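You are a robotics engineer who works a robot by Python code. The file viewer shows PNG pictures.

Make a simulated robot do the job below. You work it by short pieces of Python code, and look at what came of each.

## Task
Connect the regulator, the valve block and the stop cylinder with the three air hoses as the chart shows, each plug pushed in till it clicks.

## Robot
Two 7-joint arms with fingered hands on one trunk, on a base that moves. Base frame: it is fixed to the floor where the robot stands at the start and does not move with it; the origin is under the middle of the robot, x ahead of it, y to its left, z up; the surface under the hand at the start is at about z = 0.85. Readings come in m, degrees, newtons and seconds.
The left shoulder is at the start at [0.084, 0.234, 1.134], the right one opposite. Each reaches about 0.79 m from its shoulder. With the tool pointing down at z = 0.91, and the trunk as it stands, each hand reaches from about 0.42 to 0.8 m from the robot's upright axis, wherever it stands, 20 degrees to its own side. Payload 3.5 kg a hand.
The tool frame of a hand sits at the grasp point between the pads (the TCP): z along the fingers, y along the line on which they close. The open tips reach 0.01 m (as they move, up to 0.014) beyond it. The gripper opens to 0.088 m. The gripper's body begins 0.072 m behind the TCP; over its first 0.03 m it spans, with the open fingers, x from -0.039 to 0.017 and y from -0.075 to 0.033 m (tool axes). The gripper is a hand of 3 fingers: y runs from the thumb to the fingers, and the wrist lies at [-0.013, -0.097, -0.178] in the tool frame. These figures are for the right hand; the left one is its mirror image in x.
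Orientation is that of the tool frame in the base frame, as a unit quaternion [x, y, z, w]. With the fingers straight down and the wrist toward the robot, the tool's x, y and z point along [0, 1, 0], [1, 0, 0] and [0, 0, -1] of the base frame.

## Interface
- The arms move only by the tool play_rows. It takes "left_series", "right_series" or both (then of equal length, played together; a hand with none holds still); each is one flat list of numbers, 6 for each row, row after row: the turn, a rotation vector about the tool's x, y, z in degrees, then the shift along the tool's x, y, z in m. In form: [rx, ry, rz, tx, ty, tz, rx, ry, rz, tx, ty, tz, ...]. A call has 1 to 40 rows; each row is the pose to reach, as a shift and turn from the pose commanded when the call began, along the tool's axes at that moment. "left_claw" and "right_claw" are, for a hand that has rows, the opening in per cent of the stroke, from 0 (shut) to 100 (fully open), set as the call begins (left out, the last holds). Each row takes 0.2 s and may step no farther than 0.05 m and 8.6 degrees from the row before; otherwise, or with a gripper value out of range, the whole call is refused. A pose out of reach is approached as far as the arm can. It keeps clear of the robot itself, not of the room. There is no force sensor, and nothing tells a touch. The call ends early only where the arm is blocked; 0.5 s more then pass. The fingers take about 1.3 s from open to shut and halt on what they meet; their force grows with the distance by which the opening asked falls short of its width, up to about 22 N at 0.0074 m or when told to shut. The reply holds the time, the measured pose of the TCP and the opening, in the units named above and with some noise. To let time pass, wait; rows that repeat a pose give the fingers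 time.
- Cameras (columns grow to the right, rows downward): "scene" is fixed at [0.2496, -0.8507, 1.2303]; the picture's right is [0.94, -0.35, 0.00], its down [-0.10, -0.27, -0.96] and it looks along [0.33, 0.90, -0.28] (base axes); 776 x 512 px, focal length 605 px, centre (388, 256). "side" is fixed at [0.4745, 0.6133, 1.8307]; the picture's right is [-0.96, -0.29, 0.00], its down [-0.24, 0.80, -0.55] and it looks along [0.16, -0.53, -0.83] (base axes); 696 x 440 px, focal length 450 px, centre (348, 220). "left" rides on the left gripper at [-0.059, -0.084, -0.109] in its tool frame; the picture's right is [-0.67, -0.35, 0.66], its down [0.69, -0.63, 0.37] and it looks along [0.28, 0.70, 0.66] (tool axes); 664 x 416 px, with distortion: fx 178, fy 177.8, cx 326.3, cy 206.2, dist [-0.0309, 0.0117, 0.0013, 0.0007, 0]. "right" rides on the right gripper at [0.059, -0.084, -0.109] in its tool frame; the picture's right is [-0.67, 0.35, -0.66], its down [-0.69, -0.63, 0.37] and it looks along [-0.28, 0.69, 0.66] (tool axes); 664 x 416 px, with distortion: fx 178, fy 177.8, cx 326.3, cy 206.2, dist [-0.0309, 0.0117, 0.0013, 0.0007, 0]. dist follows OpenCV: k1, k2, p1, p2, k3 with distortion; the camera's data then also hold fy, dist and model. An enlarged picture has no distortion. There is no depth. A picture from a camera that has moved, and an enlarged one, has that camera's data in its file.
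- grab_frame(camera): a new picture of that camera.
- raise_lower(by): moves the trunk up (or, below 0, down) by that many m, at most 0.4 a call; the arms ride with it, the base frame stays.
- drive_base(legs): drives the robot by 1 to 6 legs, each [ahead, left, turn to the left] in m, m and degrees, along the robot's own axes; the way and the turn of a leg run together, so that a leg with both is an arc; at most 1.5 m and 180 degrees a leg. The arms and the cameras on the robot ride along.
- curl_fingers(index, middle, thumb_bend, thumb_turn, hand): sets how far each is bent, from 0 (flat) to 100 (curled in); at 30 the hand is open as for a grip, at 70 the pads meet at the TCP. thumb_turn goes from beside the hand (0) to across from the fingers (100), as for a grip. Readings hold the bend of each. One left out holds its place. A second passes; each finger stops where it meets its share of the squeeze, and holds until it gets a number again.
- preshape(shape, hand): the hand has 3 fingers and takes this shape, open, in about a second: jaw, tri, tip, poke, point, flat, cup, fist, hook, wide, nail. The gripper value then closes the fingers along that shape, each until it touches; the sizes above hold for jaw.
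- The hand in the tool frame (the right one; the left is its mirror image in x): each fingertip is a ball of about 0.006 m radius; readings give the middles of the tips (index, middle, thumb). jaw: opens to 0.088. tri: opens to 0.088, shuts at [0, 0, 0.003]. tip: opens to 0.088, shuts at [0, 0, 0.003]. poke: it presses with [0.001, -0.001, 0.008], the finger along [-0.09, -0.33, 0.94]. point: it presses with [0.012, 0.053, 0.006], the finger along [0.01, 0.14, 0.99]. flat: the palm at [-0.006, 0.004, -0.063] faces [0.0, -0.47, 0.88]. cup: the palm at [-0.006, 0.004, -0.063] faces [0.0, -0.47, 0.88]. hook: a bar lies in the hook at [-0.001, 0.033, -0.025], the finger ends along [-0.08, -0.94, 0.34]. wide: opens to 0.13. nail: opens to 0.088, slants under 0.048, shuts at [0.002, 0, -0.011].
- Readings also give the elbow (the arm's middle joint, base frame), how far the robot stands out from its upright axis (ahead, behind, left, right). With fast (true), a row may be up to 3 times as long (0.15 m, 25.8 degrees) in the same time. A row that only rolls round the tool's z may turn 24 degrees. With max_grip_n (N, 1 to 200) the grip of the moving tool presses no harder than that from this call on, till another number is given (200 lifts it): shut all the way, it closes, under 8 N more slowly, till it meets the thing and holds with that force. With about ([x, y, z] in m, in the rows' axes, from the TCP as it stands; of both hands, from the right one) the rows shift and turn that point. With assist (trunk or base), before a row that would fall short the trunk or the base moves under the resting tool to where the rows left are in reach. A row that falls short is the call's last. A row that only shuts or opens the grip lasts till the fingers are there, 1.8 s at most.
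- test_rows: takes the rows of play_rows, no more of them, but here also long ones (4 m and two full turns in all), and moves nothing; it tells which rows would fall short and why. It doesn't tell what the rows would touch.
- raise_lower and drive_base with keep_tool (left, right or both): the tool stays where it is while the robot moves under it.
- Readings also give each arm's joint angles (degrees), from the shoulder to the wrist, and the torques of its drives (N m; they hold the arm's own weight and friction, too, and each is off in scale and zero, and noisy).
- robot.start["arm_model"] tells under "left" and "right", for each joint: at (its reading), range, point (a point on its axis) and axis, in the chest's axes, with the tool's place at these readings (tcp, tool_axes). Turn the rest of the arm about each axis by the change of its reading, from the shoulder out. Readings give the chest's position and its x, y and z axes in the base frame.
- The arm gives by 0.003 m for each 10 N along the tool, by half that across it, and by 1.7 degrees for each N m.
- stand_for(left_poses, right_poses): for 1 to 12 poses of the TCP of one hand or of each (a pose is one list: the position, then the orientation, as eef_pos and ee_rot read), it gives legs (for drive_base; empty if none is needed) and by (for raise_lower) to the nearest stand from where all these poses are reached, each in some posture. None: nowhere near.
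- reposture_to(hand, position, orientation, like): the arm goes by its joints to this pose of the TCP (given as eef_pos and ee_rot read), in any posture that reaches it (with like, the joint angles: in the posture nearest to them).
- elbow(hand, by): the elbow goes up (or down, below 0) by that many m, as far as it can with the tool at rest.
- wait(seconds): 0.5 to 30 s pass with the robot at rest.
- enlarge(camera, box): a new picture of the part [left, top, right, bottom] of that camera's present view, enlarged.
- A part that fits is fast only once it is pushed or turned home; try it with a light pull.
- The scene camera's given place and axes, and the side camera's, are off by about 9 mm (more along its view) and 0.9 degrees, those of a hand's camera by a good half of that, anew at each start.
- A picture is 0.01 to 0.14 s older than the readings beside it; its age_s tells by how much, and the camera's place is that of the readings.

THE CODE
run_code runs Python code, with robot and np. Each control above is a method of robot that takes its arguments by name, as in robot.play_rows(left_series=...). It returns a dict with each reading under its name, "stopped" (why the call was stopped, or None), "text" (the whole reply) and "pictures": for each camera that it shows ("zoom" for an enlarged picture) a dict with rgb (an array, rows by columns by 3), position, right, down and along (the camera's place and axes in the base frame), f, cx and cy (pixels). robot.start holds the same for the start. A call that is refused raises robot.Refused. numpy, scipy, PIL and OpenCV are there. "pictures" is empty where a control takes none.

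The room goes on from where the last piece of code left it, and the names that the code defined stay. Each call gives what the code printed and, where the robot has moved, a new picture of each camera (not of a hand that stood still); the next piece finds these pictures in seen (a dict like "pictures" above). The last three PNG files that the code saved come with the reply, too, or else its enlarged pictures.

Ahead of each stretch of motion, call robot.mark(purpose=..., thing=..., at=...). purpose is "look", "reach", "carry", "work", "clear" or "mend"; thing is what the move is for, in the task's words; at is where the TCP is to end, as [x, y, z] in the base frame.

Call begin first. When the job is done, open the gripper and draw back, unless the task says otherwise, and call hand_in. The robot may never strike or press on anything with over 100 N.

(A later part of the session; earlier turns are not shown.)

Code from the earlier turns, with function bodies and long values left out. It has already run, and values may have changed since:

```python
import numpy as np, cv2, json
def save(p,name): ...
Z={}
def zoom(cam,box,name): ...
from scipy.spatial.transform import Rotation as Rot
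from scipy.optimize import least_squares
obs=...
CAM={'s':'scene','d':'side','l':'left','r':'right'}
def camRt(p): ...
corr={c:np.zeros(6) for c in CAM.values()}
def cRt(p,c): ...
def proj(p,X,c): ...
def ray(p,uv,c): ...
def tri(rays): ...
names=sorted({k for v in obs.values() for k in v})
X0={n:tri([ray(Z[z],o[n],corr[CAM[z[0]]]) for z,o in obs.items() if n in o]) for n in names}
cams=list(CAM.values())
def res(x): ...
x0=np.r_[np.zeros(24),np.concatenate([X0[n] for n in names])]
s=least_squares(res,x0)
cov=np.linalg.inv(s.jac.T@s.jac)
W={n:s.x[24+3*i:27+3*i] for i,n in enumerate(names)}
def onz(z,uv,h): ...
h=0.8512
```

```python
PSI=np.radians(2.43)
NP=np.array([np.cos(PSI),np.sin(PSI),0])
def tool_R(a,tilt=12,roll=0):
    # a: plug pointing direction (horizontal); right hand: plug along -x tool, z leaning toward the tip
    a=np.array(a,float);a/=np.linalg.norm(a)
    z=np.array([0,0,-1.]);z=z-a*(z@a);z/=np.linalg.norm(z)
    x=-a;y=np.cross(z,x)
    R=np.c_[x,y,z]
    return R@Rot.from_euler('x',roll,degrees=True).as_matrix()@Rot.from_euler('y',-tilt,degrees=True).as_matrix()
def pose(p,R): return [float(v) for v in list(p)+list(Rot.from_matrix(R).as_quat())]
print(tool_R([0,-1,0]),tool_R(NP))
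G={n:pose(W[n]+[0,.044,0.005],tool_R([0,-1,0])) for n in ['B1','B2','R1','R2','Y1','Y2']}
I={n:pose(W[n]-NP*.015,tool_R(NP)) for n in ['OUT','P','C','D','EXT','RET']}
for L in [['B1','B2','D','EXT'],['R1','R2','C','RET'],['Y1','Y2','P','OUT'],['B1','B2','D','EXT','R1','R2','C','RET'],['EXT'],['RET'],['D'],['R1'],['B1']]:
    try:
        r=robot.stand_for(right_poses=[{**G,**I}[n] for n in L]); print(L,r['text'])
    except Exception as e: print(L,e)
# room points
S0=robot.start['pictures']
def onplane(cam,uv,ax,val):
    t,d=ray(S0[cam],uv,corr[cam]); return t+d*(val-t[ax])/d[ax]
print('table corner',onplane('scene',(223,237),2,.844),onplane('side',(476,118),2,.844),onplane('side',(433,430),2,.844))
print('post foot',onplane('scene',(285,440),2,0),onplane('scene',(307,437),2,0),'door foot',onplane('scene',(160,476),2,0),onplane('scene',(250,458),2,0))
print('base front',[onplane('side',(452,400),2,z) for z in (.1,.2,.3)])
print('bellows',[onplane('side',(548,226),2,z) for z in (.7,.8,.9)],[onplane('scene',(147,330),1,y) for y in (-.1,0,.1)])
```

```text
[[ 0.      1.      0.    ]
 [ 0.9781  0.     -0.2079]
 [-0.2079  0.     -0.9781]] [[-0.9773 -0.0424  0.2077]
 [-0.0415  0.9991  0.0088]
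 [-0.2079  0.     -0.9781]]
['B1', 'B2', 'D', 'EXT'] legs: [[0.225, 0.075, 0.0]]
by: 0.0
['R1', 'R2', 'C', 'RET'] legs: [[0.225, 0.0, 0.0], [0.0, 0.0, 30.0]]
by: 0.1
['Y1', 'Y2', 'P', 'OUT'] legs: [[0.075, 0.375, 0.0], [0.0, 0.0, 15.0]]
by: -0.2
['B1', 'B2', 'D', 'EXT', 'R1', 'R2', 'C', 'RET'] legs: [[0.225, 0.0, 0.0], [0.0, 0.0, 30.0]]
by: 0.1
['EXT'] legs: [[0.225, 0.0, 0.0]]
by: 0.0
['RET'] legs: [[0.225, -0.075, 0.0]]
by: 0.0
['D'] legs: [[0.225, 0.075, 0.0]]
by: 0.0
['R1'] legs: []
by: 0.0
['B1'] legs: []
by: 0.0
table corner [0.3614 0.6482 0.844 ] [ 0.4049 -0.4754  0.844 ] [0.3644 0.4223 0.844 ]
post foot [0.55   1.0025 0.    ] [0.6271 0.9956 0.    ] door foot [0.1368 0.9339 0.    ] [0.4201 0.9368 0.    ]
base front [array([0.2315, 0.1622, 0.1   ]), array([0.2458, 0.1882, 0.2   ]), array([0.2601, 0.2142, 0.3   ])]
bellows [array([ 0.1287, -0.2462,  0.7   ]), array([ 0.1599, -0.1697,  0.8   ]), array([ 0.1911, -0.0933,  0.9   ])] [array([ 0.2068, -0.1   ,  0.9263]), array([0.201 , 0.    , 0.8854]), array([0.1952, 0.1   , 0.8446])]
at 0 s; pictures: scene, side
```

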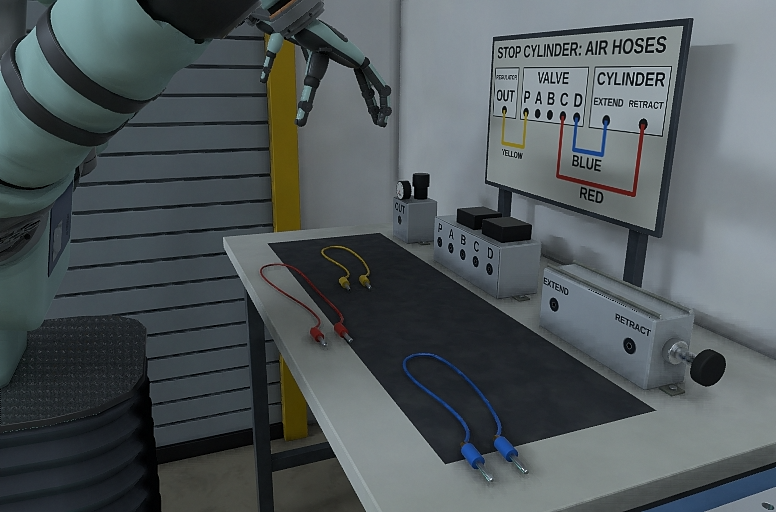

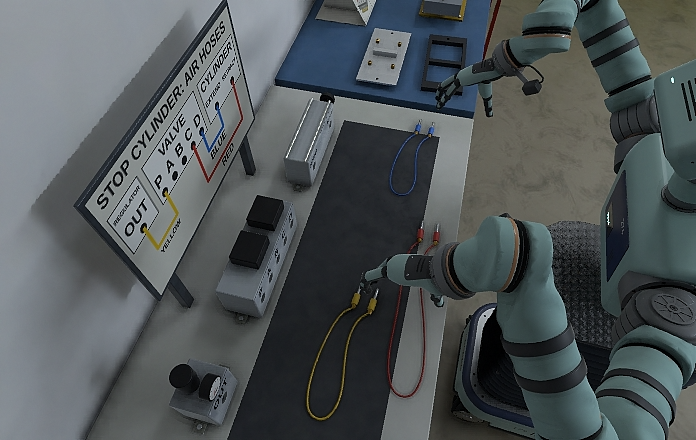

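```python
AM=robot.start['arm_model']
def fk(q,side='right',full=False):
    m=AM[side]; R=np.eye(3);t=np.zeros(3);P=[];A=[]
    for i in range(7):
        a=np.array(m['axis'][i]);a=a/np.linalg.norm(a);p=np.array(m['point'][i])
        P.append(R@p+t);A.append(R@a)
        Ri=Rot.from_rotvec(a*np.radians(q[i]-m['at'][i])).as_matrix()
        t=t+R@(p-Ri@p);R=R@Ri
    T=np.array(m['tool_axes']).T;u,s_,vt=np.linalg.svd(T);T=u@vt
    if full: return R@np.array(m['tcp'])+t,R@T,np.array(P),np.array(A)
    return R@np.array(m['tcp'])+t,R@T
CP0=np.array(robot.start['chest position']);CR0=np.array(robot.start['chest axes']).T
print(CP0+CR0@fk(AM['right']['at'])[0],CR0@fk(AM['right']['at'])[1])
lo,hi=np.array(AM['right']['range']).T
def chest(bx,by,h,dz=0):
    Rz=Rot.from_euler('z',h,degrees=True).as_matrix()
    return np.array([bx,by,dz])+Rz@CP0,Rz@CR0
def ik(p,R,ch,q0,n=60,marg=3):
    cp,cr=ch;p=cr.T@(np.array(p)-cp);R=cr.T@R;q=np.array(q0,float)
    for it in range(n):
        pp,RR,P,A=fk(q,full=True)
        e=np.r_[p-pp,.2*Rot.from_matrix(R@RR.T).as_rotvec()]
        if np.linalg.norm(e)<2e-4:break
        J=np.r_[np.cross(A,pp-P).T,.2*A.T]
        dq=J.T@np.linalg.solve(J@J.T+1e-4*np.eye(6),e)
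        for j in range(7):
            if (q[j]<=lo[j]+marg+1e-6 and dq[j]<0) or (q[j]>=hi[j]-marg-1e-6 and dq[j]>0): J[:,j]=0
        dq=np.degrees(J.T@np.linalg.solve(J@J.T+1e-4*np.eye(6),e))
        dq*=min(1,15/np.abs(dq).max())
        q=np.clip(q+dq,lo+marg,hi-marg)
    return q,np.linalg.norm(e)
pp,RR,P,A=fk(AM['right']['at'],full=True)
print(CP0+P@CR0.T); print(np.linalg.norm(P[3]-P[1]),np.linalg.norm(P[5]-P[3]))
def toPR(v): return np.array(v[:3]),Rot.from_quat(v[3:]).as_matrix()
def path_ik(keys,ch,q0,steps=6):
    q=np.array(q0,float);cp,cr=ch;p0,R0=fk(q);p0=cp+cr@p0;R0=cr@R0;out=[]
    for p1,R1 in keys:
        rv=Rot.from_matrix(R0.T@R1).as_rotvec();w=0
        for s_ in np.linspace(0,1,steps+1)[1:]:
            q,e=ik(p0+(p1-p0)*s_,R0@Rot.from_rotvec(rv*s_).as_matrix(),ch,q);w=max(w,e)
        out.append((q.copy(),e,w));p0,R0=p1,R1
    return out
for st in [(0.12,0,0,0),(0.12,0,20,0),(0.12,0,30,0),(0.12,-0.05,40,0),(0.12,-0.05,30,-0.1)]:
    print(st)
    seq=['B2','EXT','B1','D','R2','C','R1','RET']
    o=path_ik([toPR({**G,**I}[n]) for n in seq],chest(*st),AM['right']['at'])
    for n,(q,e,w) in zip(seq,o): print('  ',n,q.round(0),round(e,4),round(w,4))
```

```text
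[ 0.4487 -0.1151  1.1887] [[-0.0004  1.      0.0012]
 [ 1.      0.0004  0.0007]
 [ 0.0007  0.0012 -1.    ]]
[[ 0.0609 -0.1723  1.1159]
 [ 0.0814 -0.2301  1.1438]
 [ 0.134  -0.2871  1.1902]
 [ 0.2709 -0.3978  1.3096]
 [ 0.3112 -0.3162  1.3401]
 [ 0.3517 -0.1279  1.3664]
 [ 0.3848 -0.1279  1.3225]]
0.30251097500751933 0.28733993805247465
(0.12, 0, 0, 0)
   B2 [  70.   97.  -85.  130. -161.   63. -125.] 0.0002 0.0002
   EXT [ 109.   33. -134.   46. -154.  -61.  -90.] 0.0002 0.0002
   B1 [  24.   97.  -36.  135. -161.   69. -133.] 0.0039 0.0039
   D [ 104.    2. -143.   11. -145.  -69.  -68.] 0.0012 0.0583
   R2 [ 140.    8. -124.  123. -129.   68.  -56.] 0.0002 0.0002
   C [ 103.   -5. -144.    5. -147.  -68.  -63.] 0.0169 0.0169
   R1 [ 113.  -20.  -98.    5. -161. -133.   72.] 0.3665 0.3665
   RET [ 106.  -20. -144.    5.  -65. -127.  -40.] 0.6556 0.6556
(0.12, 0, 20, 0)
   B2 [ -55.   78.   37.  135. -161.   65. -141.] 0.003 0.018
   EXT [ -63.  144.   39.   79. -161.  -40. -103.] 0.0568 0.0568
   B1 [ 103.  144. -134.  141. -161.   52. -136.] 0.0131 0.0131
   D [ 117.   43. -139.   72. -160.  -32.  -88.] 0.0001 0.0094
   R2 [ 126.   28. -125.  140. -142.   91.  -52.] 0.0002 0.0002
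   C [ 118.   35. -141.   65. -155.  -33.  -85.] 0.0001 0.0002
   R1 [ 167.  -16. -138.  141. -125.   28.    6.] 0.0011 0.0011
   RET [ 167.  -20. -144.  141. -161.   46.   50.] 0.5628 0.5628
(0.12, 0, 30, 0)
   B2 [ -61.   55.   44.  137. -161.   66. -154.] 0.0007 0.0535
   EXT [ -53.  144.   13.   80. -141.  -47. -111.] 0.0001 0.0284
   B1 [  68.  144. -116.  140. -161.   36. -111.] 0.032 0.032
   D [ 120.   60. -144.   85. -161.  -25.  -95.] 0.0029 0.0185
   R2 [ 144.    9. -144.  141. -123.   56.  -23.] 0.0188 0.0188
   C [ 120.   52. -143.   80. -161.  -24.  -89.] 0.0001 0.0102
   R1 [ 167.  -20. -143.  141. -116.   10.   17.] 0.0744 0.0744
   RET [ 167.  -20. -144.  141. -161.   30.   27.] 0.5364 0.5364
(0.12, -0.05, 40, 0)
   B2 [ -63.   39.   47.  141. -161.   70. -161.] 0.0129 0.0864
   EXT [ -41.  144.   -8.   90. -123.  -45. -125.] 0.0 0.0466
   B1 [  65.  144. -121.  141. -161.   39. -105.] 0.0595 0.0595
   D [ 119.   71. -144.   90. -161.  -19. -100.] 0.0153 0.0447
   R2 [ 141.   14. -144.  141. -118.   59.  -23.] 0.0154 0.0157
   C [ 119.   62. -144.   85. -161.  -19.  -92.] 0.0091 0.0106
   R1 [ 167.  -20. -143.  141.  -89.   16.   -7.] 0.0176 0.0201
   RET [ 167.  -20. -144.  141. -161.   21.   23.] 0.5221 0.5221
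(0.12, -0.05, 30, -0.1)
   B2 [ -63.   64.   69.  141. -142.   85. -161.] 0.0221 0.0343
   EXT [ -37.  144.   15.   81. -158.  -51.  -87.] 0.0 0.0465
   B1 [  85.  144.  -98.  141. -126.   68. -149.] 0.0746 0.0746
   D [ 129.   56. -144.   77. -161.  -39.  -78.] 0.0175 0.1531
   R2 [ 167.   19. -141.  141.  -94.   48.  -51.] 0.0036 0.0417
   C [ 136.   55. -144.   93.  -89.    4. -169.] 0.0677 0.0677
   R1 [ 167.   18. -132.  141.  -88.   54.  -53.] 0.0137 0.0224
   RET [ -30.  134.   -5.   72. -148.  -71.  -97.] 0.0 0.05
at 0 s; pictures: none, as the robot has not moved
```

```python
import time
m=AM['right'];AX=np.array(m['axis'],float);AX/=np.linalg.norm(AX,axis=1)[:,None];PT=np.array(m['point']);AT=np.array(m['at'])
T0=np.array(m['tool_axes']).T;u,s_,vt=np.linalg.svd(T0);T0=u@vt;TCP0=np.array(m['tcp'])
def skew(a): return np.array([[0,-a[2],a[1]],[a[2],0,-a[0]],[-a[1],a[0],0]])
KK=[skew(a) for a in AX]
def vfk(Q):
    N=len(Q);R=np.tile(np.eye(3),(N,1,1));t=np.zeros((N,3));P=np.zeros((N,7,3));A=np.zeros((N,7,3))
    th=np.radians(Q-AT)
    for i in range(7):
        P[:,i]=R@PT[i]+t;A[:,i]=R@AX[i]
        Ri=np.eye(3)+np.sin(th[:,i])[:,None,None]*KK[i]+(1-np.cos(th[:,i]))[:,None,None]*(KK[i]@KK[i])
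        t=t+np.einsum('nij,nj->ni',R,PT[i]-Ri@PT[i]);R=R@Ri
    return R@TCP0+t,R@T0,P,A
def vik(p,R,Q,n=60,center=0.0):
    Q=Q.copy()
    for it in range(n):
        pp,RR,P,A=vfk(Q)
        e=np.c_[p-pp,.2*Rot.from_matrix(R@RR.transpose(0,2,1)).as_rotvec()]
        J=np.concatenate([np.cross(A,pp[:,None]-P),.2*A],2).transpose(0,2,1)
        Jp=J.transpose(0,2,1)@np.linalg.inv(J@J.transpose(0,2,1)+(1e-3 if it<n/2 else 2e-5)*np.eye(6))
        dq=np.degrees(np.einsum('nij,nj->ni',Jp,e))
        if center and it<n-6:
            g=center*(np.exp(-(Q-lo)/15)-np.exp(-(hi-Q)/15))
            dq+=g-np.einsum('nij,nj->ni',Jp@J,g)
        dq*=np.minimum(1,20/np.abs(dq).max(1))[:,None]
        Q=np.clip(Q+dq,lo,hi)
    pp,RR,P,A=vfk(Q)
    e=np.c_[p-pp,.2*Rot.from_matrix(R@RR.transpose(0,2,1)).as_rotvec()]
    return Q,np.linalg.norm(e,axis=1),P
rng=np.random.default_rng(0)
def family(p,R,st,N=300,center=0):
    cp,cr=chest(*st);Q,e,P=vik(cr.T@(p-cp),cr.T@R,rng.uniform(lo,hi,(N,7)),center=center)
    ok=e<1e-3;Q=Q[ok];P=P[ok];mg=np.minimum(Q-lo,hi-Q).min(1)
    return Q,mg,cp+P[:,3]@cr.T
for st in [(0.12,0,0,0),(0.12,0,25,0.0),(0.12,0,25,0.1)]:
  for n in ['B1','EXT','D','RET','R1']:
    Q,mg,E=family(*toPR({**G,**I}[n]),st,center=8)
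    print(st,n,len(Q))
    for sg in (1,-1):
      for s5 in (1,-1):
        k=np.where((np.sign(Q[:,5])==sg)&(np.sign(Q[:,4])==s5))[0]
        if len(k): j=k[mg[k].argmax()];print('     ',Q[j].round(0),mg[j].round(0),E[j].round(2))
```

```text
(0.12, 0, 0, 0) B1 171
      [ 13.  14.  22. 135. 145. 129. 121.] 9.0 [ 0.23 -0.32  0.83]
      [  23.   97.  -35.  136. -164.   71. -133.] 0.0 [ 0.24 -0.54  1.14]
      [-46. 129.  23. 131.  42. -51. 109.] 13.0 [ 0.3  -0.48  1.25]
      [112. -14. 137. 136.  -5. -89. -94.] 8.0 [ 0.46 -0.08  1.13]
(0.12, 0, 0, 0) EXT 172
      [ 81.  -2.  53.  46. 136. 124.  35.] 21.0 [ 0.48 -0.17  1.03]
      [ 94.  39. -90.  47. -60.  67.  76.] 45.0 [ 0.5  -0.31  1.13]
      [ 78.  32. -42.  46. 119. -87. -51.] 44.0 [ 0.49 -0.3   1.06]
      [ 103.   -4.  115.   46.  -21. -108.  -87.] 19.0 [ 0.49 -0.13  1.11]
(0.12, 0, 0, 0) D 0
(0.12, 0, 0, 0) RET 174
      [ 89.  20.  90.  24. 108. 119.  19.] 22.0 [ 0.5  -0.28  1.09]
      [ 89.  43. -90.  24. -59.  90.  46.] 22.0 [ 0.49 -0.34  1.11]
      [  91.   20.   96.   25.    2. -118.  -82.] 23.0 [ 0.5  -0.27  1.09]
      [  91.   20.   99.   24.   -2. -117.  -83.] 22.0 [ 0.5  -0.27  1.09]
(0.12, 0, 0, 0) R1 144
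      [ 10. -17. -50. 127.  71. 145. 138.] 6.0 [ 0.2  -0.13  0.83]
      [ 144.    4. -122.  129. -128.   69.  -48.] 15.0 [ 0.41 -0.08  1.3 ]
      [  11.  -16.  -50.  127.    8. -146.   75.] 7.0 [ 0.2  -0.13  0.83]
      [   7.  -19.  -49.  127.   -0. -139.   66.] 4.0 [ 0.18 -0.12  0.84]
(0.12, 0, 25, 0.0) B1 60
      [145.  74. 132. 142. 128.  66. -30.] 2.0 [ 0.5  -0.32  1.31]
      [-65.  60.  42. 142.  49. -65.  69.] 1.0 [ 0.2  -0.49  1.12]
      [166.  83. 121. 141. -12. -57. 167.] 3.0 [ 0.45 -0.37  1.32]
(0.12, 0, 25, 0.0) EXT 194
      [100.   9. 115.  84.  76. 131. -11.] 32.0 [ 0.55 -0.02  1.12]
      [ 45.  75. -31.  83. -94.  73.  96.] 61.0 [ 0.52 -0.37  1.07]
      [  37.   52.    4.   83.  111. -106.  -30.] 53.0 [ 0.51 -0.32  0.97]
      [  99.    8.  114.   85.   -7. -132.  -95.] 31.0 [ 0.55 -0.02  1.11]
(0.12, 0, 25, 0.0) D 192
      [ 63.  -2.  40.  79. 139. 134.  49.] 21.0 [ 0.49 -0.04  0.95]
      [  68.   56.  -50.   79. -108.   66.  120.] 52.0 [ 0.58 -0.25  1.06]
      [ 57.  43. -23.  79.  97. -88. -19.] 65.0 [ 0.56 -0.22  0.99]
      [ 111.   -8.  126.   79.  -26. -102.  -95.] 15.0 [0.49 0.06 1.14]
(0.12, 0, 25, 0.0) RET 202
      [ 94.  34. 120.  68.  63. 136. -24.] 27.0 [ 0.6  -0.15  1.12]
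      [ 29.  82. -16.  67. -87.  87.  65.] 65.0 [ 0.48 -0.41  1.08]
      [  31.   58.   22.   67.  122. -122.  -43.] 42.0 [ 0.5  -0.36  0.99]
      [  94.   34.  119.   68.  -14. -137. -101.] 27.0 [ 0.6  -0.15  1.12]
(0.12, 0, 25, 0.0) R1 0
(0.12, 0, 25, 0.1) B1 170
      [156. 109. 134. 128. 142.  60. -65.] 13.0 [ 0.42 -0.44  1.3 ]
      [-53.  65.  15. 131.  24. -57.  81.] 13.0 [ 0.23 -0.49  1.18]
      [157. 109. 134. 128.  -5. -60. 148.] 13.0 [ 0.42 -0.44  1.3 ]
(0.12, 0, 25, 0.1) EXT 200
      [ 88.   7. 116.  77.  93. 121.  -5.] 30.0 [ 0.55 -0.04  1.15]
      [ 39.  66. -32.  76. -96.  65.  90.] 68.0 [ 0.52 -0.36  1.12]
      [  33.   39.   10.   76.   98. -102.  -44.] 62.0 [ 0.49 -0.29  1.02]
      [  86.    6.  114.   77.   -1. -123. -100.] 29.0 [ 0.55 -0.04  1.14]
(0.12, 0, 25, 0.1) D 195
      [ 62.  -9.  55.  71. 142. 115.  47.] 14.0 [ 0.47 -0.02  1.04]
      [ 79.  56. -88.  72. -73.  36. 115.] 57.0 [ 0.59 -0.23  1.19]
      [ 55.  45. -39.  71.  97. -65. -33.] 67.0 [ 0.56 -0.23  1.09]
      [ 97. -10. 121.  72. -18. -95. -99.] 13.0 [0.49 0.04 1.17]
(0.12, 0, 25, 0.1) RET 197
      [ 77.  30. 116.  60.  85. 131. -17.] 31.0 [ 0.58 -0.17  1.13]
      [ 61.  85. -88.  60. -35.  62.  46.] 58.0 [ 0.52 -0.38  1.22]
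      [  28.   50.   20.   59.  111. -110.  -61.] 53.0 [ 0.48 -0.34  1.05]
      [  78.   30.  117.   60.   -1. -130. -103.] 30.0 [ 0.58 -0.17  1.14]
(0.12, 0, 25, 0.1) R1 137
      [  74.   35. -105.  135.  151.  154. -102.] 9.0 [ 0.57 -0.15  1.11]
      [ 113.    9. -136.  134. -150.   91.  -29.] 10.0 [0.52 0.03 1.27]
      [  -6.    3.  -41.  134.    0. -130.   88.] 10.0 [ 0.22 -0.22  0.92]
      [ -14.   -7.  -37.  133.  -15. -114.   70.] 11.0 [ 0.16 -0.18  0.93]
at 0 s; pictures: none, as the robot has not moved
```

```python
ST=robot.start
def cur(r=None):
    r=r or ST
    return np.array(r['right_eef_pos']),Rot.from_quat(r['right_ee_rot']).as_matrix()
CMD=[cur()[0],cur()[1]]
def rows_of(poses,base=None):
    p0,R0=base or CMD;out=[]
    for p,R in poses:
        out+=list(np.degrees(Rot.from_matrix(R0.T@R).as_rotvec()))+list(R0.T@(np.array(p)-p0))
    return [float(v) for v in out]
def lin(a,b,n):
    rv=Rot.from_matrix(a[1].T@b[1]).as_rotvec()
    return [(a[0]+(b[0]-a[0])*s,a[1]@Rot.from_rotvec(rv*s).as_matrix()) for s in np.linspace(0,1,n+1)[1:]]
def up(pr,h): return (pr[0]+[0,0,h],pr[1])
for n in ['B1','B2','R1','R2','Y1']:
    g=toPR(G[n])
    keys=[up(g,.08),g,up(g,.08),(np.array([.66,-.12,.92]),tool_R(NP))]
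    r=robot.test_rows(right_series=rows_of(keys));print(n,r['text'])
print(r.keys())
```

```text
B1 right hand would fall short: row 4 (row 4: joint 7 at its end (1 is at the shoulder); short by 0.167 m and 55.0 degrees; another posture of the arm reaches the last pose; with assist the robot looks for a place from which the rows are in reach)
right fingertips at the last pose, as now bent (base frame): [[0.653, -0.073, 0.919], [0.667, -0.071, 0.921], [0.662, -0.171, 0.921]]
B2 right hand would fall short: row 4 (row 4: joint 7 at its end (1 is at the shoulder); short by 0.167 m and 58.0 degrees; another posture of the arm reaches the last pose; with assist the robot looks for a place from which the rows are in reach)
right fingertips at the last pose, as now bent (base frame): [[0.653, -0.073, 0.919], [0.667, -0.071, 0.921], [0.662, -0.171, 0.921]]
R1 every row is in reach
right fingertips at the last pose, as now bent (base frame): [[0.653, -0.073, 0.919], [0.667, -0.071, 0.921], [0.662, -0.171, 0.921]]
R2 right hand would fall short: row 4 (row 4: joint 7 at its end (1 is at the shoulder); short by 0.083 m and 38.0 degrees; another posture of the arm reaches the last pose; with assist the robot looks for a place from which the rows are in reach)
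right fingertips at the last pose, as now bent (base frame): [[0.653, -0.073, 0.919], [0.667, -0.071, 0.921], [0.662, -0.171, 0.921]]
Y1 right hand would fall short: row 1, 2, 3, 4 (row 1: the arm would meet the robot's body; short by 0.051 m and 1.0 degrees; another posture of the arm reaches the last pose; with assist the robot looks for a place from which the rows are in reach)
right fingertips at the last pose, as now bent (base frame): [[0.653, -0.073, 0.919], [0.667, -0.071, 0.921], [0.662, -0.171, 0.921]]
dict_keys(['stopped', 'text', 'right hand would fall short', 'right fingertips at the last pose, as now bent (base frame)', 'pictures'])
at 0 s; pictures: scene, side
```

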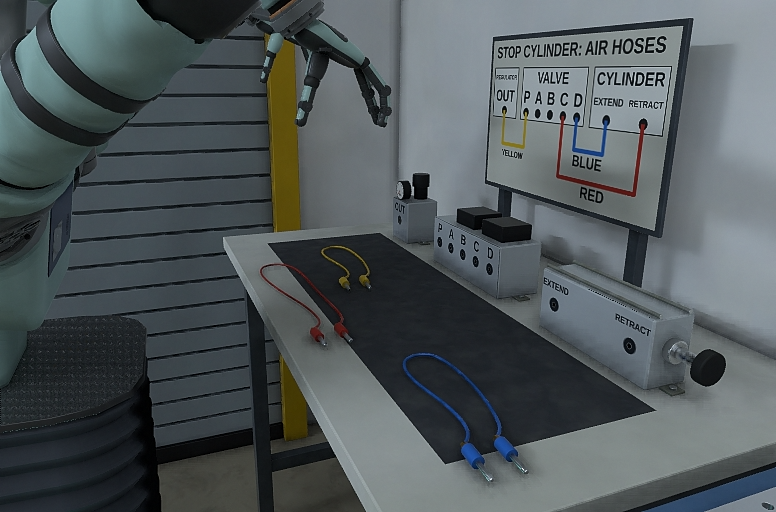

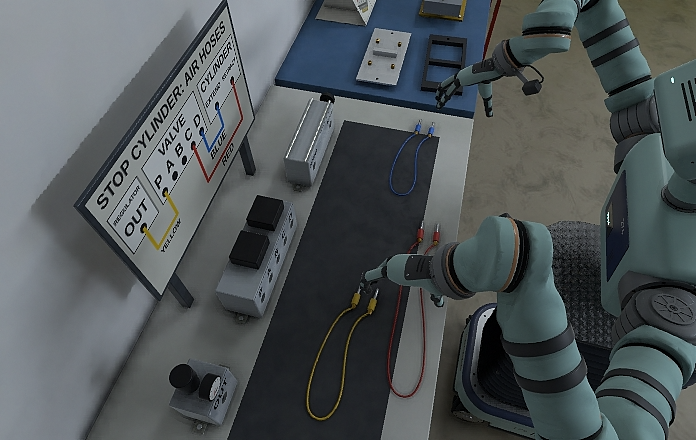

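```python
def boxd(X,l,h): return np.linalg.norm(np.maximum(0,np.maximum(l-X,X-h)),axis=-1)
def score(Q,P,ch,dz):
    cp,cr=ch
    mg=np.minimum(Q-lo,hi-Q); mg[:,3]=np.minimum(Q[:,3]-15,hi[3]-Q[:,3])*1.5
    mg=np.minimum(mg.min(1),np.abs(Q[:,5])-10)
    pts=np.stack([P[:,3]*(1-s)+P[:,5]*s for s in (0,.33,.66,1)]+[P[:,6]],1)
    d=boxd(pts,np.array([-.1,-.14,-.3]),np.array([.11,.14,.12])).min(1)-.06
    zz=(cp+P[:,3]@cr.T)[:,2]
    return np.minimum(np.minimum(mg,d*500),(zz-.93-max(dz,0)*.5)*500)
seeds=np.array([[20,100,-30,125,25,-70,90],[-40,125,20,125,40,-55,105],[40,50,0,80,105,-100,-30],[75,40,-45,50,110,-80,-45],[10,30,-20,120,40,-110,70],[60,60,-70,110,10,-60,70],[100,40,-100,110,-10,-70,100],[0,60,0,120,60,-100,60]],float)
def best(items):
    # items: list of (p,R,st)
    Ps=[];Rs=[];chs=[]
    for p,R,st in items:
        cp,cr=chest(*st);Ps.append(cr.T@(p-cp));Rs.append(cr.T@R);chs.append((cp,cr))
    K=len(seeds)
    Q,e,P=vik(np.repeat(Ps,K,0),np.repeat(Rs,K,0),np.tile(seeds,(len(items),1)),n=40,center=6)
    out=[]
    for i,(p,R,st) in enumerate(items):
        sl=slice(i*K,i*K+K);sc=score(Q[sl],P[sl],chs[i],st[3]);sc[(e[sl]>1e-3)|(Q[sl][:,5]>0)|(Q[sl][:,4]<-60)|(Q[sl][:,6]<-110)]=-99
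        j=sc.argmax();out.append((sc[j],Q[sl][j],chs[i][0]+chs[i][1]@P[sl][j,3]))
    return out
ALL={**G,**I};nm=list(ALL)
stands=[(bx,by,h,dz) for bx in (0,.06,.12) for by in (-.15,-.05,.05,.15,.25,.35) for h in (0,15,30,45) for dz in (0,.1,.2)]
t0=time.time()
o=best([(*toPR(ALL[n]),st) for st in stands for n in nm]);print(time.time()-t0)
SC=np.array([v[0] for v in o]).reshape(len(stands),len(nm))
for L in [['B1','B2','D','EXT'],['R1','R2','C','RET'],['R2','C','RET'],['Y1','Y2','P','OUT'],['R1','C'],['R2','C'],['R1','RET'],['R2','RET'],['R1'],['B1','B2','D','EXT','RET']]:
    idx=[nm.index(n) for n in L];s_=SC[:,idx].min(1)
    print(L,[(stands[k],round(s_[k])) for k in np.argsort(-s_)[:5]])
```

```text
17.63591241836548
['B1', 'B2', 'D', 'EXT'] [((0.12, 0.05, 15, 0.2), 37), ((0.12, -0.05, 30, 0.2), 34), ((0.12, 0.25, 15, 0), 31), ((0.12, 0.15, 30, 0.2), 30), ((0.06, 0.05, 45, 0.2), 30)]
['R1', 'R2', 'C', 'RET'] [((0.12, 0.05, 30, 0.2), 13), ((0.06, -0.05, 45, 0.2), 6), ((0.12, 0.05, 45, 0.2), 5), ((0.12, -0.05, 45, 0.2), 1), ((0.12, -0.05, 30, 0.2), -4)]
['R2', 'C', 'RET'] [((0.12, 0.05, 45, 0.2), 21), ((0.06, -0.05, 45, 0.2), 14), ((0.12, 0.05, 30, 0.2), 13), ((0.12, -0.05, 45, 0.2), 3), ((0, -0.05, 45, 0), 3)]
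['Y1', 'Y2', 'P', 'OUT'] [((0.06, 0.35, 45, 0.2), 35), ((0.12, 0.35, 30, 0.2), 31), ((0.12, 0.25, 45, 0.2), 30), ((0.06, 0.25, 45, 0.2), 30), ((0.12, 0.35, 45, 0.2), 26)]
['R1', 'C'] [((0.12, 0.35, 15, 0.2), 32), ((0.06, 0.25, 30, 0.2), 28), ((0.06, 0.15, 30, 0.2), 25), ((0.12, 0.15, 15, 0.2), 25), ((0.12, 0.25, 15, 0.2), 25)]
['R2', 'C'] [((0.12, 0.35, 15, 0.2), 37), ((0.06, 0.25, 30, 0.2), 33), ((0.12, 0.15, 15, 0.2), 30), ((0.06, 0.15, 30, 0.2), 30), ((0.12, 0.25, 15, 0.2), 29)]
['R1', 'RET'] [((0.12, 0.05, 30, 0.2), 13), ((0.12, -0.15, 0, 0), 9), ((0.12, -0.15, 15, 0.2), 8), ((0.06, -0.15, 15, 0), 7), ((0.06, -0.05, 45, 0.2), 6)]
['R2', 'RET'] [((0.12, 0.05, 45, 0.2), 21), ((0.12, -0.15, 15, 0.2), 17), ((0.12, -0.15, 0, 0), 16), ((0.06, -0.15, 30, 0.2), 14), ((0.06, -0.05, 45, 0.2), 14)]
['R1'] [((0, 0.15, 0, 0.2), 56), ((0, 0.25, 0, 0.2), 56), ((0, 0.35, 0, 0.2), 52), ((0, 0.35, 15, 0.2), 49), ((0.06, 0.35, 0, 0.2), 48)]
['B1', 'B2', 'D', 'EXT', 'RET'] [((0.12, -0.05, 30, 0.2), 34), ((0.12, 0.05, 15, 0.1), 29), ((0.12, -0.15, 45, 0.2), 25), ((0.12, 0.05, 45, 0.2), 21), ((0.06, -0.05, 30, 0.1), 21)]
at 0 s; pictures: none, as the robot has not moved
```

```python
def plen(pts):
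    P=np.array([onplane('side',uv,2,.847) for uv in pts]);return np.linalg.norm(np.diff(P,axis=0),axis=1).sum(),P[:,1].max(),P[:,0].min()
print('blue',plen([(416,134),(405,143),(395,160),(390,180),(394,193),(405,195),(413,186),(416,165),(418,148),(429,137)]))
print('yel',plen([(353,308),(340,315),(326,340),(314,370),(307,400),(311,415),(322,419),(335,405),(343,378),(346,348),(355,323),(369,313)]))
print('red',plen([(419,242),(408,254),(400,290),(392,340),(388,375),(393,392),(406,397),(417,388),(423,360),(422,310),(423,260),(435,245)]))
LOG=[]
def sync(r):
    global ST
    ST=r;LOG.append({k:v for k,v in r.items() if k!='pictures'})
def brief(r):
    print('t',r['time'],'stopped',r['stopped'],'pos',r['right_eef_pos'],'open',r['right_opening'],'q',r['right_joint angles'])
robot.mark(purpose='reach',thing='yellow hose plug',at=[0.587,0.207,0.856])
r=robot.raise_lower(by=0.2);sync(r);print(r['text'])
```

```text
blue (np.float64(0.5086841726437348), np.float64(-0.12411113555614872), np.float64(0.5264872910822416))
yel (np.float64(0.5399674134747053), np.float64(0.46717847726364004), np.float64(0.5505319796613072))
red (np.float64(0.7949497917204983), np.float64(0.3776560464634304), np.float64(0.411467067582337))
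time: 3.0
left_eef_pos: [0.4805, 0.3319, 1.4292]
left_ee_rot: [0.707, 0.707, 0.002, 0.001]
left_opening: 0.0877
left_shape: jaw
left_bend: [30.0, 30.0, 30.0, 97.0]
left_fingertips: [[-0.0048, 0.049, 0.0015], [0.0095, 0.0496, 0.0034], [-0.0001, -0.0502, 0.0005]]
left_joint angles: [95.1, 82.3, -52.8, 92.4, 124.9, -110.8, 69.4]
left_joint torques: [11.56, 2.6, 5.18, -1.76, -0.16, 0.1, 0.13]
left_elbow: [0.1782, 0.4795, 1.4523]
right_eef_pos: [0.452, -0.1147, 1.3857]
right_ee_rot: [0.708, 0.707, 0.0, 0.0]
right_opening: 0.0877
right_shape: jaw
right_bend: [30.0, 30.0, 30.0, 97.0]
right_fingertips: [[0.005, 0.0481, 0.0017], [-0.0086, 0.0494, 0.0031], [0.0002, -0.0503, 0.0008]]
right_joint angles: [121.0, 63.3, -83.3, 106.2, -117.6, 96.9, -139.4]
right_joint torques: [11.71, 1.4, 4.32, -2.43, -0.34, -0.19, 0.02]
right_elbow: [0.2279, -0.388, 1.5253]
trunk travel left (down, up): [-0.4, 0.055]
robot x, y, heading: [-0.0012, 0.0001, -0.1]
stands out: [0.544, 0.23, 0.543, 0.449]
chest position: [-0.0239, 0.0008, 1.3258]
chest axes: [[0.9999, 0.0, -0.0117], [0.0, 1.0, -0.0007], [0.0117, 0.0007, 0.9999]]
at 3 s; pictures: scene, right, left, side
```

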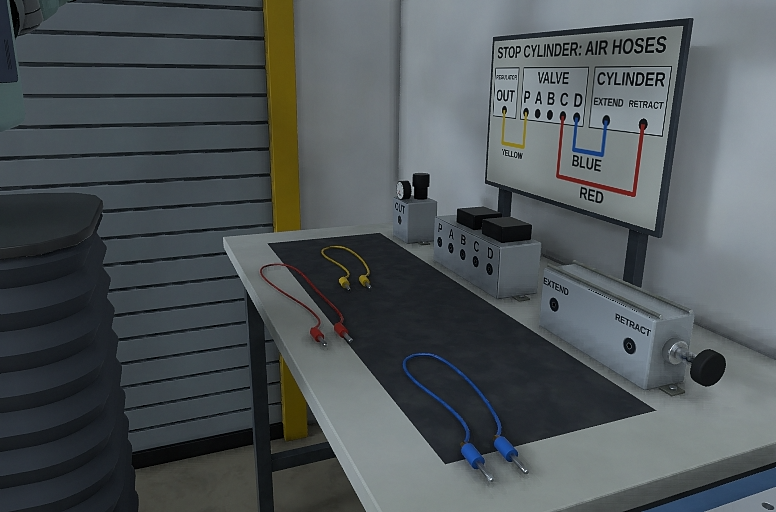

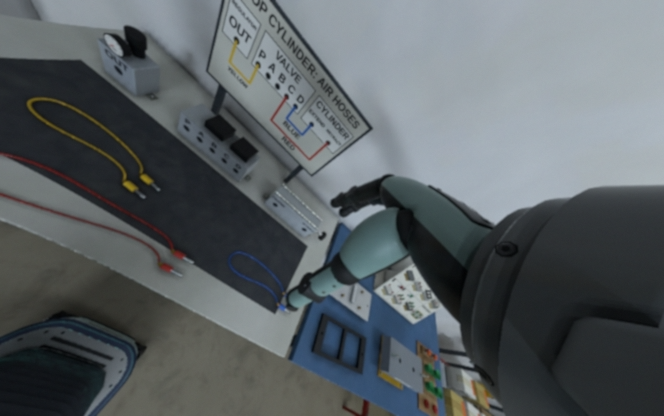

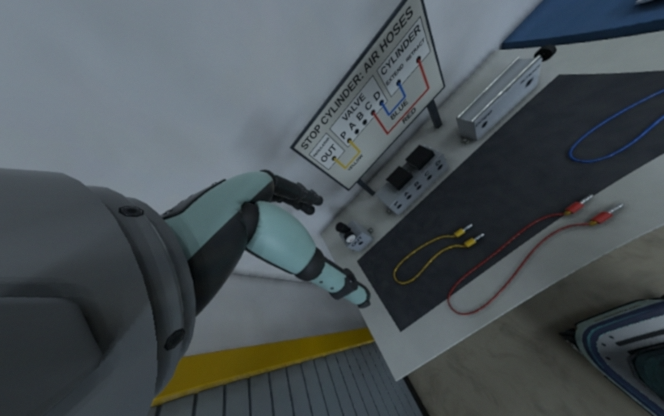

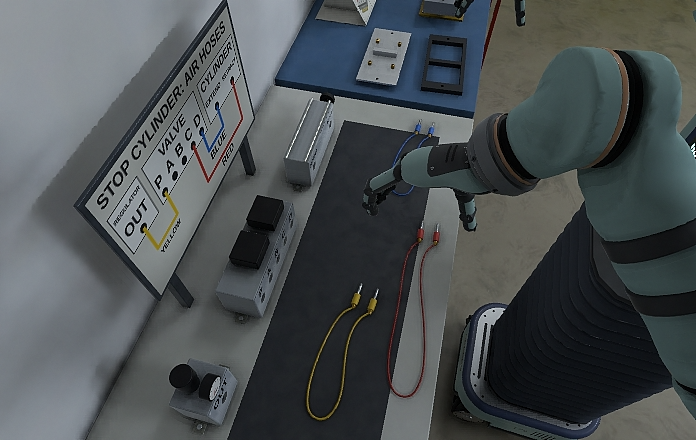

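```python
for uv in [(103,240),(115,320),(125,400),(137,490)]: print([onplane('scene',uv,1,y).round(3) for y in (0.05,.12)])
for uv in [(460,330),(452,400),(490,303),(480,425),(595,430)]: print(uv,[onplane('side',uv,2,z).round(3) for z in (.15,.25)])
def chest(bx,by,h,dz=0.2):
    Rz=Rot.from_euler('z',h,degrees=True).as_matrix();f=dz/.2
    return np.array([bx,by,0])+Rz@np.array([.0261-.0488*f,.001,1.1215+.2043*f]),Rz@Rot.from_euler('y',10.0-9.33*f,degrees=True).as_matrix()
stands=[(bx,by,h,.2) for bx in (.1,.13,.16) for by in (-.1,-.05,0,.05,.1,.15,.2,.25,.3) for h in (15,25,35,45,55)]
o=best([(*toPR(ALL[n]),st) for st in stands for n in nm])
SC=np.array([v[0] for v in o]).reshape(len(stands),len(nm))
for L in [['B1','B2','D','EXT'],['R1','R2','C','RET'],['R2','C','RET'],['Y1','Y2','P','OUT'],['Y1','Y2','P','OUT','R1','C'],['B1','B2','D','EXT','RET','R2']]:
    idx=[nm.index(n) for n in L];s_=SC[:,idx].min(1)
    print(L,[(stands[k][:3],round(s_[k])) for k in np.argsort(-s_)[:7]])
    k=s_.argmax()
    for j in idx: print('    ',nm[j],o[k*len(nm)+j][1].round(0),o[k*len(nm)+j][2].round(2))
```

```text
[array([0.154, 0.05 , 1.008]), array([0.147, 0.12 , 0.991])]
[array([0.156, 0.05 , 0.887]), array([0.149, 0.12 , 0.86 ])]
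[array([0.156, 0.05 , 0.755]), array([0.149, 0.12 , 0.718])]
[array([0.157, 0.05 , 0.592]), array([0.149, 0.12 , 0.543])]
(460, 330) [array([ 0.252, -0.086,  0.15 ]), array([ 0.266, -0.044,  0.25 ])]
(452, 400) [array([0.239, 0.175, 0.15 ]), array([0.253, 0.201, 0.25 ])]
(490, 303) [array([ 0.156, -0.23 ,  0.15 ]), array([ 0.175, -0.179,  0.25 ])]
(480, 425) [array([0.134, 0.228, 0.15 ]), array([0.154, 0.251, 0.25 ])]
(595, 430) [array([-0.24 ,  0.131,  0.15 ]), array([-0.197,  0.16 ,  0.25 ])]
['B1', 'B2', 'D', 'EXT'] [((0.16, 0, 25), 41), ((0.16, 0.05, 25), 38), ((0.13, -0.05, 35), 35), ((0.16, -0.05, 35), 33), ((0.13, -0.1, 45), 32), ((0.13, 0.05, 25), 31), ((0.13, 0, 35), 30)]
     B1 [-16.  84. -53. 116.   2. -62. 127.] [ 0.37 -0.49  1.27]
     B2 [-12.  83. -51. 112.   7. -57. 120.] [ 0.39 -0.49  1.27]
     D [ 46.  27. -40.  45.  95. -55. -56.] [ 0.53 -0.19  1.16]
     EXT [ 30.  45. -28.  57. 109. -65. -68.] [ 0.51 -0.31  1.15]
['R1', 'R2', 'C', 'RET'] [((0.1, 0, 55), 15), ((0.13, 0, 45), 10), ((0.1, -0.05, 55), 10), ((0.13, 0, 35), 8), ((0.13, -0.05, 55), 6), ((0.1, -0.05, 45), 6), ((0.1, -0.1, 55), 3)]
     R1 [ -16.   34.  -41.  123.   26. -130.  140.] [ 0.39 -0.27  1.07]
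     R2 [ -12.   40.  -39.  121.   31. -127.  139.] [ 0.43 -0.26  1.09]
     C [ 19.  53. -22.  62.  98. -49. -48.] [ 0.56 -0.16  1.16]
     RET [ -3.  55.  47.  25. 107. -98. -94.] [ 0.52 -0.27  1.17]
['R2', 'C', 'RET'] [((0.13, 0, 55), 20), ((0.1, -0.05, 55), 16), ((0.13, 0, 45), 15), ((0.1, 0, 55), 15), ((0.13, 0, 35), 15), ((0.13, 0.05, 55), 14), ((0.16, 0.05, 35), 13)]
     R2 [ -15.   35.  -40.  123.   27. -130.  139.] [ 0.43 -0.27  1.07]
     C [ 15.  56. -24.  72.  92. -46. -39.] [ 0.58 -0.19  1.16]
     RET [-13.  47.  49.  46. 110. -98. -85.] [ 0.5  -0.3   1.14]
['Y1', 'Y2', 'P', 'OUT'] [((0.1, 0.25, 55), 37), ((0.16, 0.3, 35), 37), ((0.1, 0.3, 45), 37), ((0.13, 0.25, 45), 36), ((0.13, 0.3, 45), 35), ((0.1, 0.3, 55), 34), ((0.13, 0.25, 55), 32)]
     Y1 [ -12.   53.  -36.  119.   34. -112.  135.] [ 0.47 -0.04  1.13]
     Y2 [  -7.   59.  -38.  115.   37. -105.  134.] [ 0.5  -0.03  1.16]
     P [  3.  61. -14.  71. 107. -48. -56.] [0.54 0.01 1.17]
     OUT [ 34.  30.  -0.  46.  70. -61. -46.] [0.52 0.21 1.13]
['Y1', 'Y2', 'P', 'OUT', 'R1', 'C'] [((0.16, 0.3, 35), 26), ((0.13, 0.25, 45), 24), ((0.16, 0.25, 45), 23), ((0.1, 0.3, 45), 22), ((0.13, 0.2, 55), 21), ((0.13, 0.3, 45), 21), ((0.16, 0.2, 55), 20)]
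     Y1 [   1.   47.  -51.  119.   29. -114.  127.] [ 0.44 -0.05  1.1 ]
     Y2 [   6.   51.  -51.  115.   32. -108.  125.] [ 0.47 -0.04  1.12]
     P [ 21.  52. -30.  74.  99. -53. -51.] [0.53 0.   1.15]
     OUT [ 42.  17. -16.  46.  68. -61. -45.] [0.53 0.2  1.13]
     R1 [-38.  73. -47. 127.  -6. -83. 138.] [ 0.37 -0.18  1.25]
     C [  6.  59. -14.  69. 117. -62. -72.] [ 0.5  -0.07  1.17]
['B1', 'B2', 'D', 'EXT', 'RET', 'R2'] [((0.1, -0.05, 55), 16), ((0.13, 0, 45), 15), ((0.1, 0, 55), 15), ((0.13, 0, 35), 15), ((0.13, 0.05, 55), 14), ((0.16, 0.05, 35), 13), ((0.13, 0, 55), 13)]
     B1 [-50.  -3.  38. 115.  27. -49.  21.] [ 0.15 -0.35  1.12]
     B2 [-45.   1.  41. 111.  29. -53.  22.] [ 0.19 -0.35  1.1 ]
     D [ 20.  53. -21.  61.  98. -50. -48.] [ 0.56 -0.21  1.16]
     EXT [ -7.  61.  -2.  65. 119. -56. -71.] [ 0.52 -0.33  1.18]
     RET [ -6.  49.  43.  44. 107. -94. -83.] [ 0.5  -0.32  1.14]
     R2 [  -5.   33.  -39.  116.   33. -132.  138.] [ 0.42 -0.27  1.06]
at 3 s; pictures: none, as the robot has not moved
```

```python
def leg_to(x,y,h):
    bx,by,bh=ST['robot x, y, heading'];th=np.radians(h-bh)
    d=Rot.from_euler('z',-bh,degrees=True).apply([x-bx,y-by,0])[:2]
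    if abs(th)>1e-3:
        V=np.array([[np.sin(th),-(1-np.cos(th))],[1-np.cos(th),np.sin(th)]])/th;d=np.linalg.solve(V,d)
    return [float(d[0]),float(d[1]),float(h-bh)]
# extra calibration views from the raised hands (no motion)
zoom('left',[365,130,476,220],'l_valve2');zoom('right',[165,90,276,185],'r_valve2')
L=leg_to(.13,.245,45);print(L)
r=robot.drive_base(legs=[L]);sync(r);print(r['text'])
```

```text
l_valve2 (415, 664, 3) {'position': array([0.3974, 0.2712, 1.5375]), 'right': array([-0.3466, -0.6695, -0.657 ]), 'down': array([-0.6284,  0.6857, -0.3673]), 'along': array([ 0.6964,  0.2855, -0.6584]), 'f': 804.9, 'cx': -100.3, 'cy': 352.3, 'age_s': 0.111}
r_valve2 (415, 664, 3) {'position': array([ 0.3694, -0.0563,  1.4945]), 'right': array([ 0.3472, -0.6698,  0.6564]), 'down': array([-0.6295, -0.6852, -0.3663]), 'along': array([ 0.6951, -0.2861, -0.6595]), 'f': 752.8, 'cx': 788.4, 'cy': 505.2, 'age_s': 0.108}
[0.22042513693973514, 0.18087094258874406, 45.1]
time: 6.0
left_eef_pos: [0.2326, 0.8206, 1.4288]
left_ee_rot: [0.381, 0.924, -0.002, 0.001]
left_opening: 0.0877
left_shape: jaw
left_bend: [30.0, 30.0, 30.0, 97.0]
left_fingertips: [[-0.0048, 0.049, 0.0015], [0.0095, 0.0496, 0.0034], [-0.0001, -0.0502, 0.0005]]
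left_joint angles: [95.2, 82.2, -52.9, 92.2, 125.3, -111.1, 69.6]
left_joint torques: [11.73, 3.11, 5.45, -1.74, -0.14, 0.14, 0.11]
left_elbow: [-0.0835, 0.7084, 1.4526]
right_eef_pos: [0.5291, 0.4882, 1.3848]
right_ee_rot: [0.381, 0.924, 0.0, 0.001]
right_opening: 0.0877
right_shape: jaw
right_bend: [30.0, 30.0, 30.0, 97.0]
right_fingertips: [[0.005, 0.0481, 0.0017], [-0.0086, 0.0494, 0.0031], [0.0002, -0.0503, 0.0008]]
right_joint angles: [121.1, 63.2, -83.3, 106.1, -117.6, 97.0, -139.5]
right_joint torques: [11.69, 1.93, 4.3, -2.23, -0.41, -0.19, 0.06]
right_elbow: [0.5584, 0.1334, 1.5247]
trunk travel left (down, up): [-0.398, 0.056]
robot x, y, heading: [0.1281, 0.2472, 44.9]
stands out: [0.545, 0.251, 0.544, 0.447]
chest position: [0.1114, 0.2317, 1.3255]
chest axes: [[0.7047, 0.7094, -0.0125], [-0.7095, 0.7047, -0.0017], [0.0076, 0.0101, 0.9999]]
at 6 s; pictures: scene, right, left, side, l_valve2.png, r_valve2.png
```

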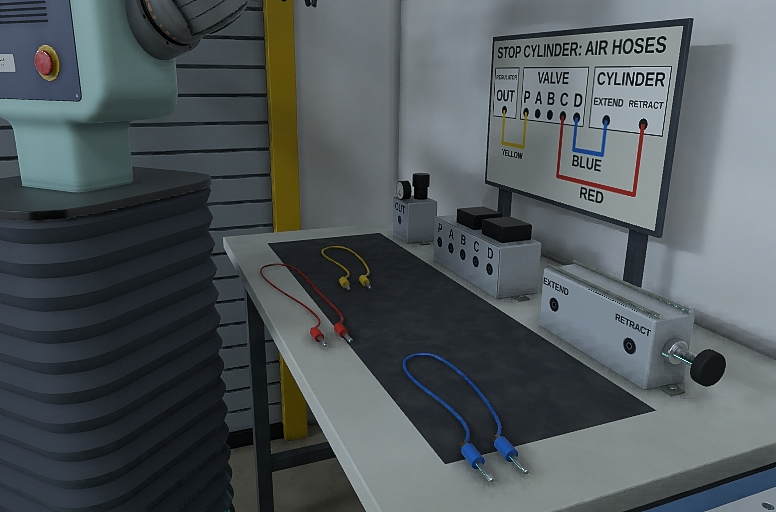

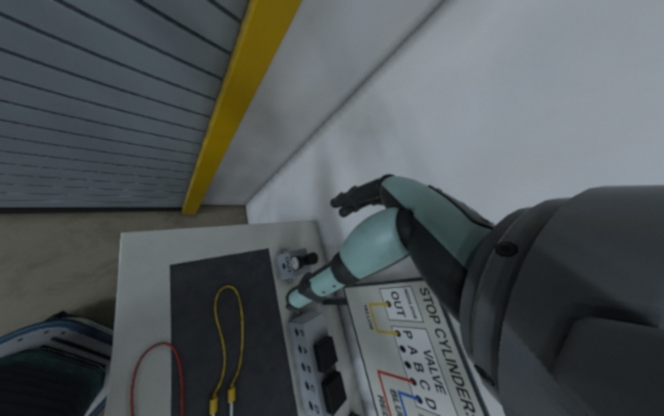

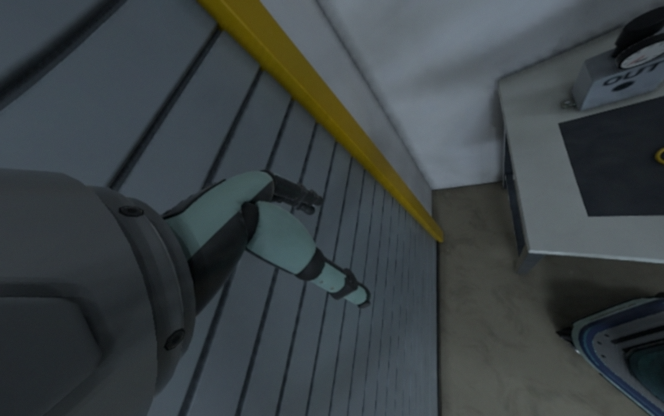

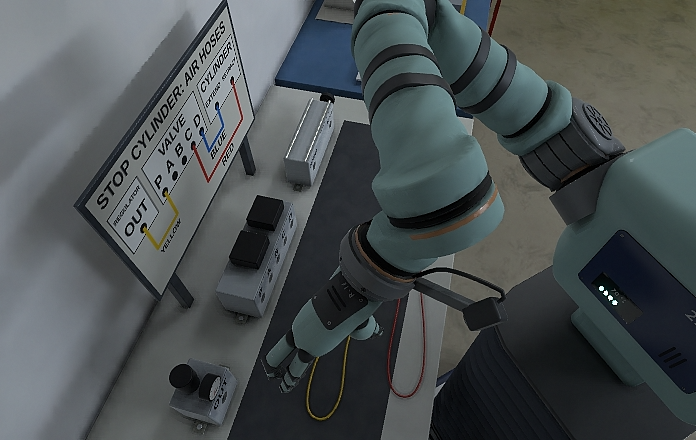

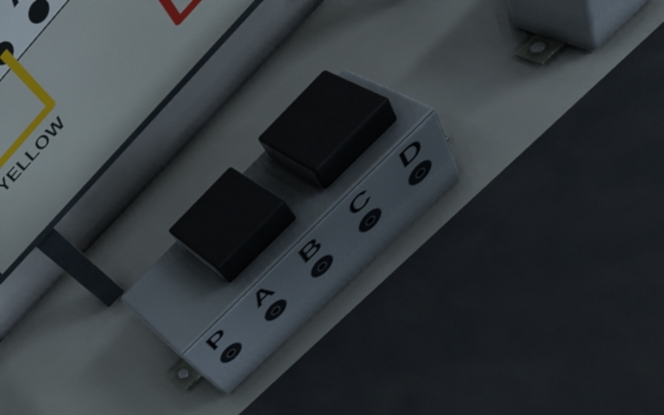

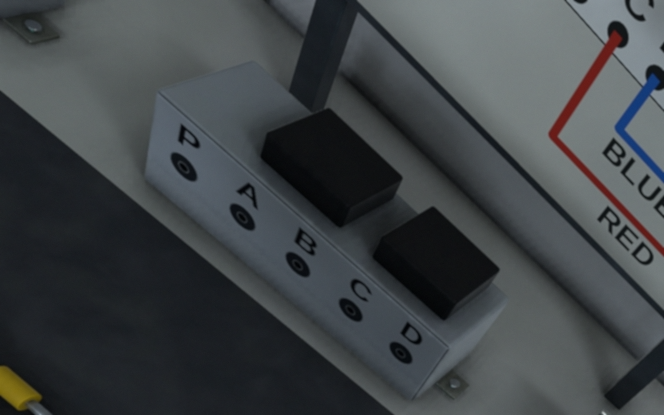

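```python
CMD[:]=cur(ST)
def ch_now(): 
    R=np.array(ST['chest axes']).T;u,s_,vt=np.linalg.svd(R);return np.array(ST['chest position']),u@vt
g=toPR(G['Y2']);i_=toPR(I['OUT'])
keys=lin(CMD,up(g,.08),6)+[g,up(g,.06)]+lin(up(g,.06),(i_[0]-NP*.05,i_[1]),6)+[i_]
print(robot.test_rows(right_series=rows_of(keys))['text'])
stn=(*ST['robot x, y, heading'],.2)
for hh in (.08,.12,.16):
    sc,qt,E=best([(*up(g,hh),stn)])[0];print(hh,sc,qt.round(0),E)
sc,qt,E=best([(*up(g,.10),stn)])[0]
q0=np.array(ST['right_joint angles']);cp,cr=ch_now()
Q=q0+np.linspace(0,1,11)[:,None]*(qt-q0);pp,RR,P,A=vfk(Q)
for k in range(11): print((cp+cr@pp[k]).round(2),(cr@RR[k])[:,2].round(2),'elbow',(cp+cr@P[k,3]).round(2),'wr',(cp+cr@P[k,5]).round(2))
```

```text
right hand would fall short: row 6, 7, 8, 9, 10, 11, 12, 13, 14, 15 (row 6: joint 3, 5 at its end (1 is at the shoulder); short by 0.068 m and 6.0 degrees; another posture of the arm reaches the last pose; with assist the robot looks for a place from which the rows are in reach)
right fingertips at the last pose, as now bent (base frame): [[0.75, 0.538, 0.894], [0.764, 0.54, 0.895], [0.759, 0.439, 0.895]]
0.08 25.791373538417865 [   2.   53.  -35.  127.   51. -128.  132.] [ 0.4926 -0.0556  1.1336]
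0.12 17.091081207590122 [   2.   54.  -29.  133.   62. -139.  136.] [ 0.4961 -0.0558  1.1372]
0.16 9.567575544122718 [   5.   56.  -26.  138.   78. -153.  146.] [ 0.51   -0.0522  1.1491]
[0.53 0.49 1.39] [ 0.  0. -1.] elbow [0.56 0.14 1.53] wr [0.47 0.41 1.57]
[0.46 0.53 1.34] [-0.49  0.2  -0.85] elbow [0.58 0.15 1.48] wr [0.49 0.42 1.51]
[0.41 0.56 1.34] [-0.84  0.4  -0.37] elbow [0.6  0.15 1.44] wr [0.5  0.42 1.46]
[0.4  0.58 1.36] [-0.76  0.6   0.23] elbow [0.61 0.15 1.39] wr [0.51 0.42 1.4 ]
[0.44 0.59 1.38] [-0.26  0.77  0.58] elbow [0.62 0.13 1.34] wr [0.52 0.4  1.35]
[0.52 0.58 1.35] [0.37 0.8  0.47] elbow [0.62 0.11 1.29] wr [0.52 0.39 1.31]
[0.6  0.55 1.27] [0.76 0.65 0.01] elbow [0.61 0.09 1.25] wr [0.52 0.36 1.26]
[0.64 0.49 1.17] [ 0.77  0.38 -0.51] elbow [0.59 0.06 1.21] wr [0.52 0.34 1.22]
[0.65 0.41 1.07] [ 0.53  0.11 -0.84] elbow [0.56 0.02 1.17] wr [0.51 0.3  1.19]
[0.62 0.31 1.  ] [ 0.22 -0.08 -0.97] elbow [ 0.53 -0.02  1.15] wr [0.5  0.27 1.16]
[0.59 0.21 0.96] [ 0.   -0.21 -0.98] elbow [ 0.5  -0.05  1.14] wr [0.49 0.23 1.13]
at 6 s; pictures: scene, side
```

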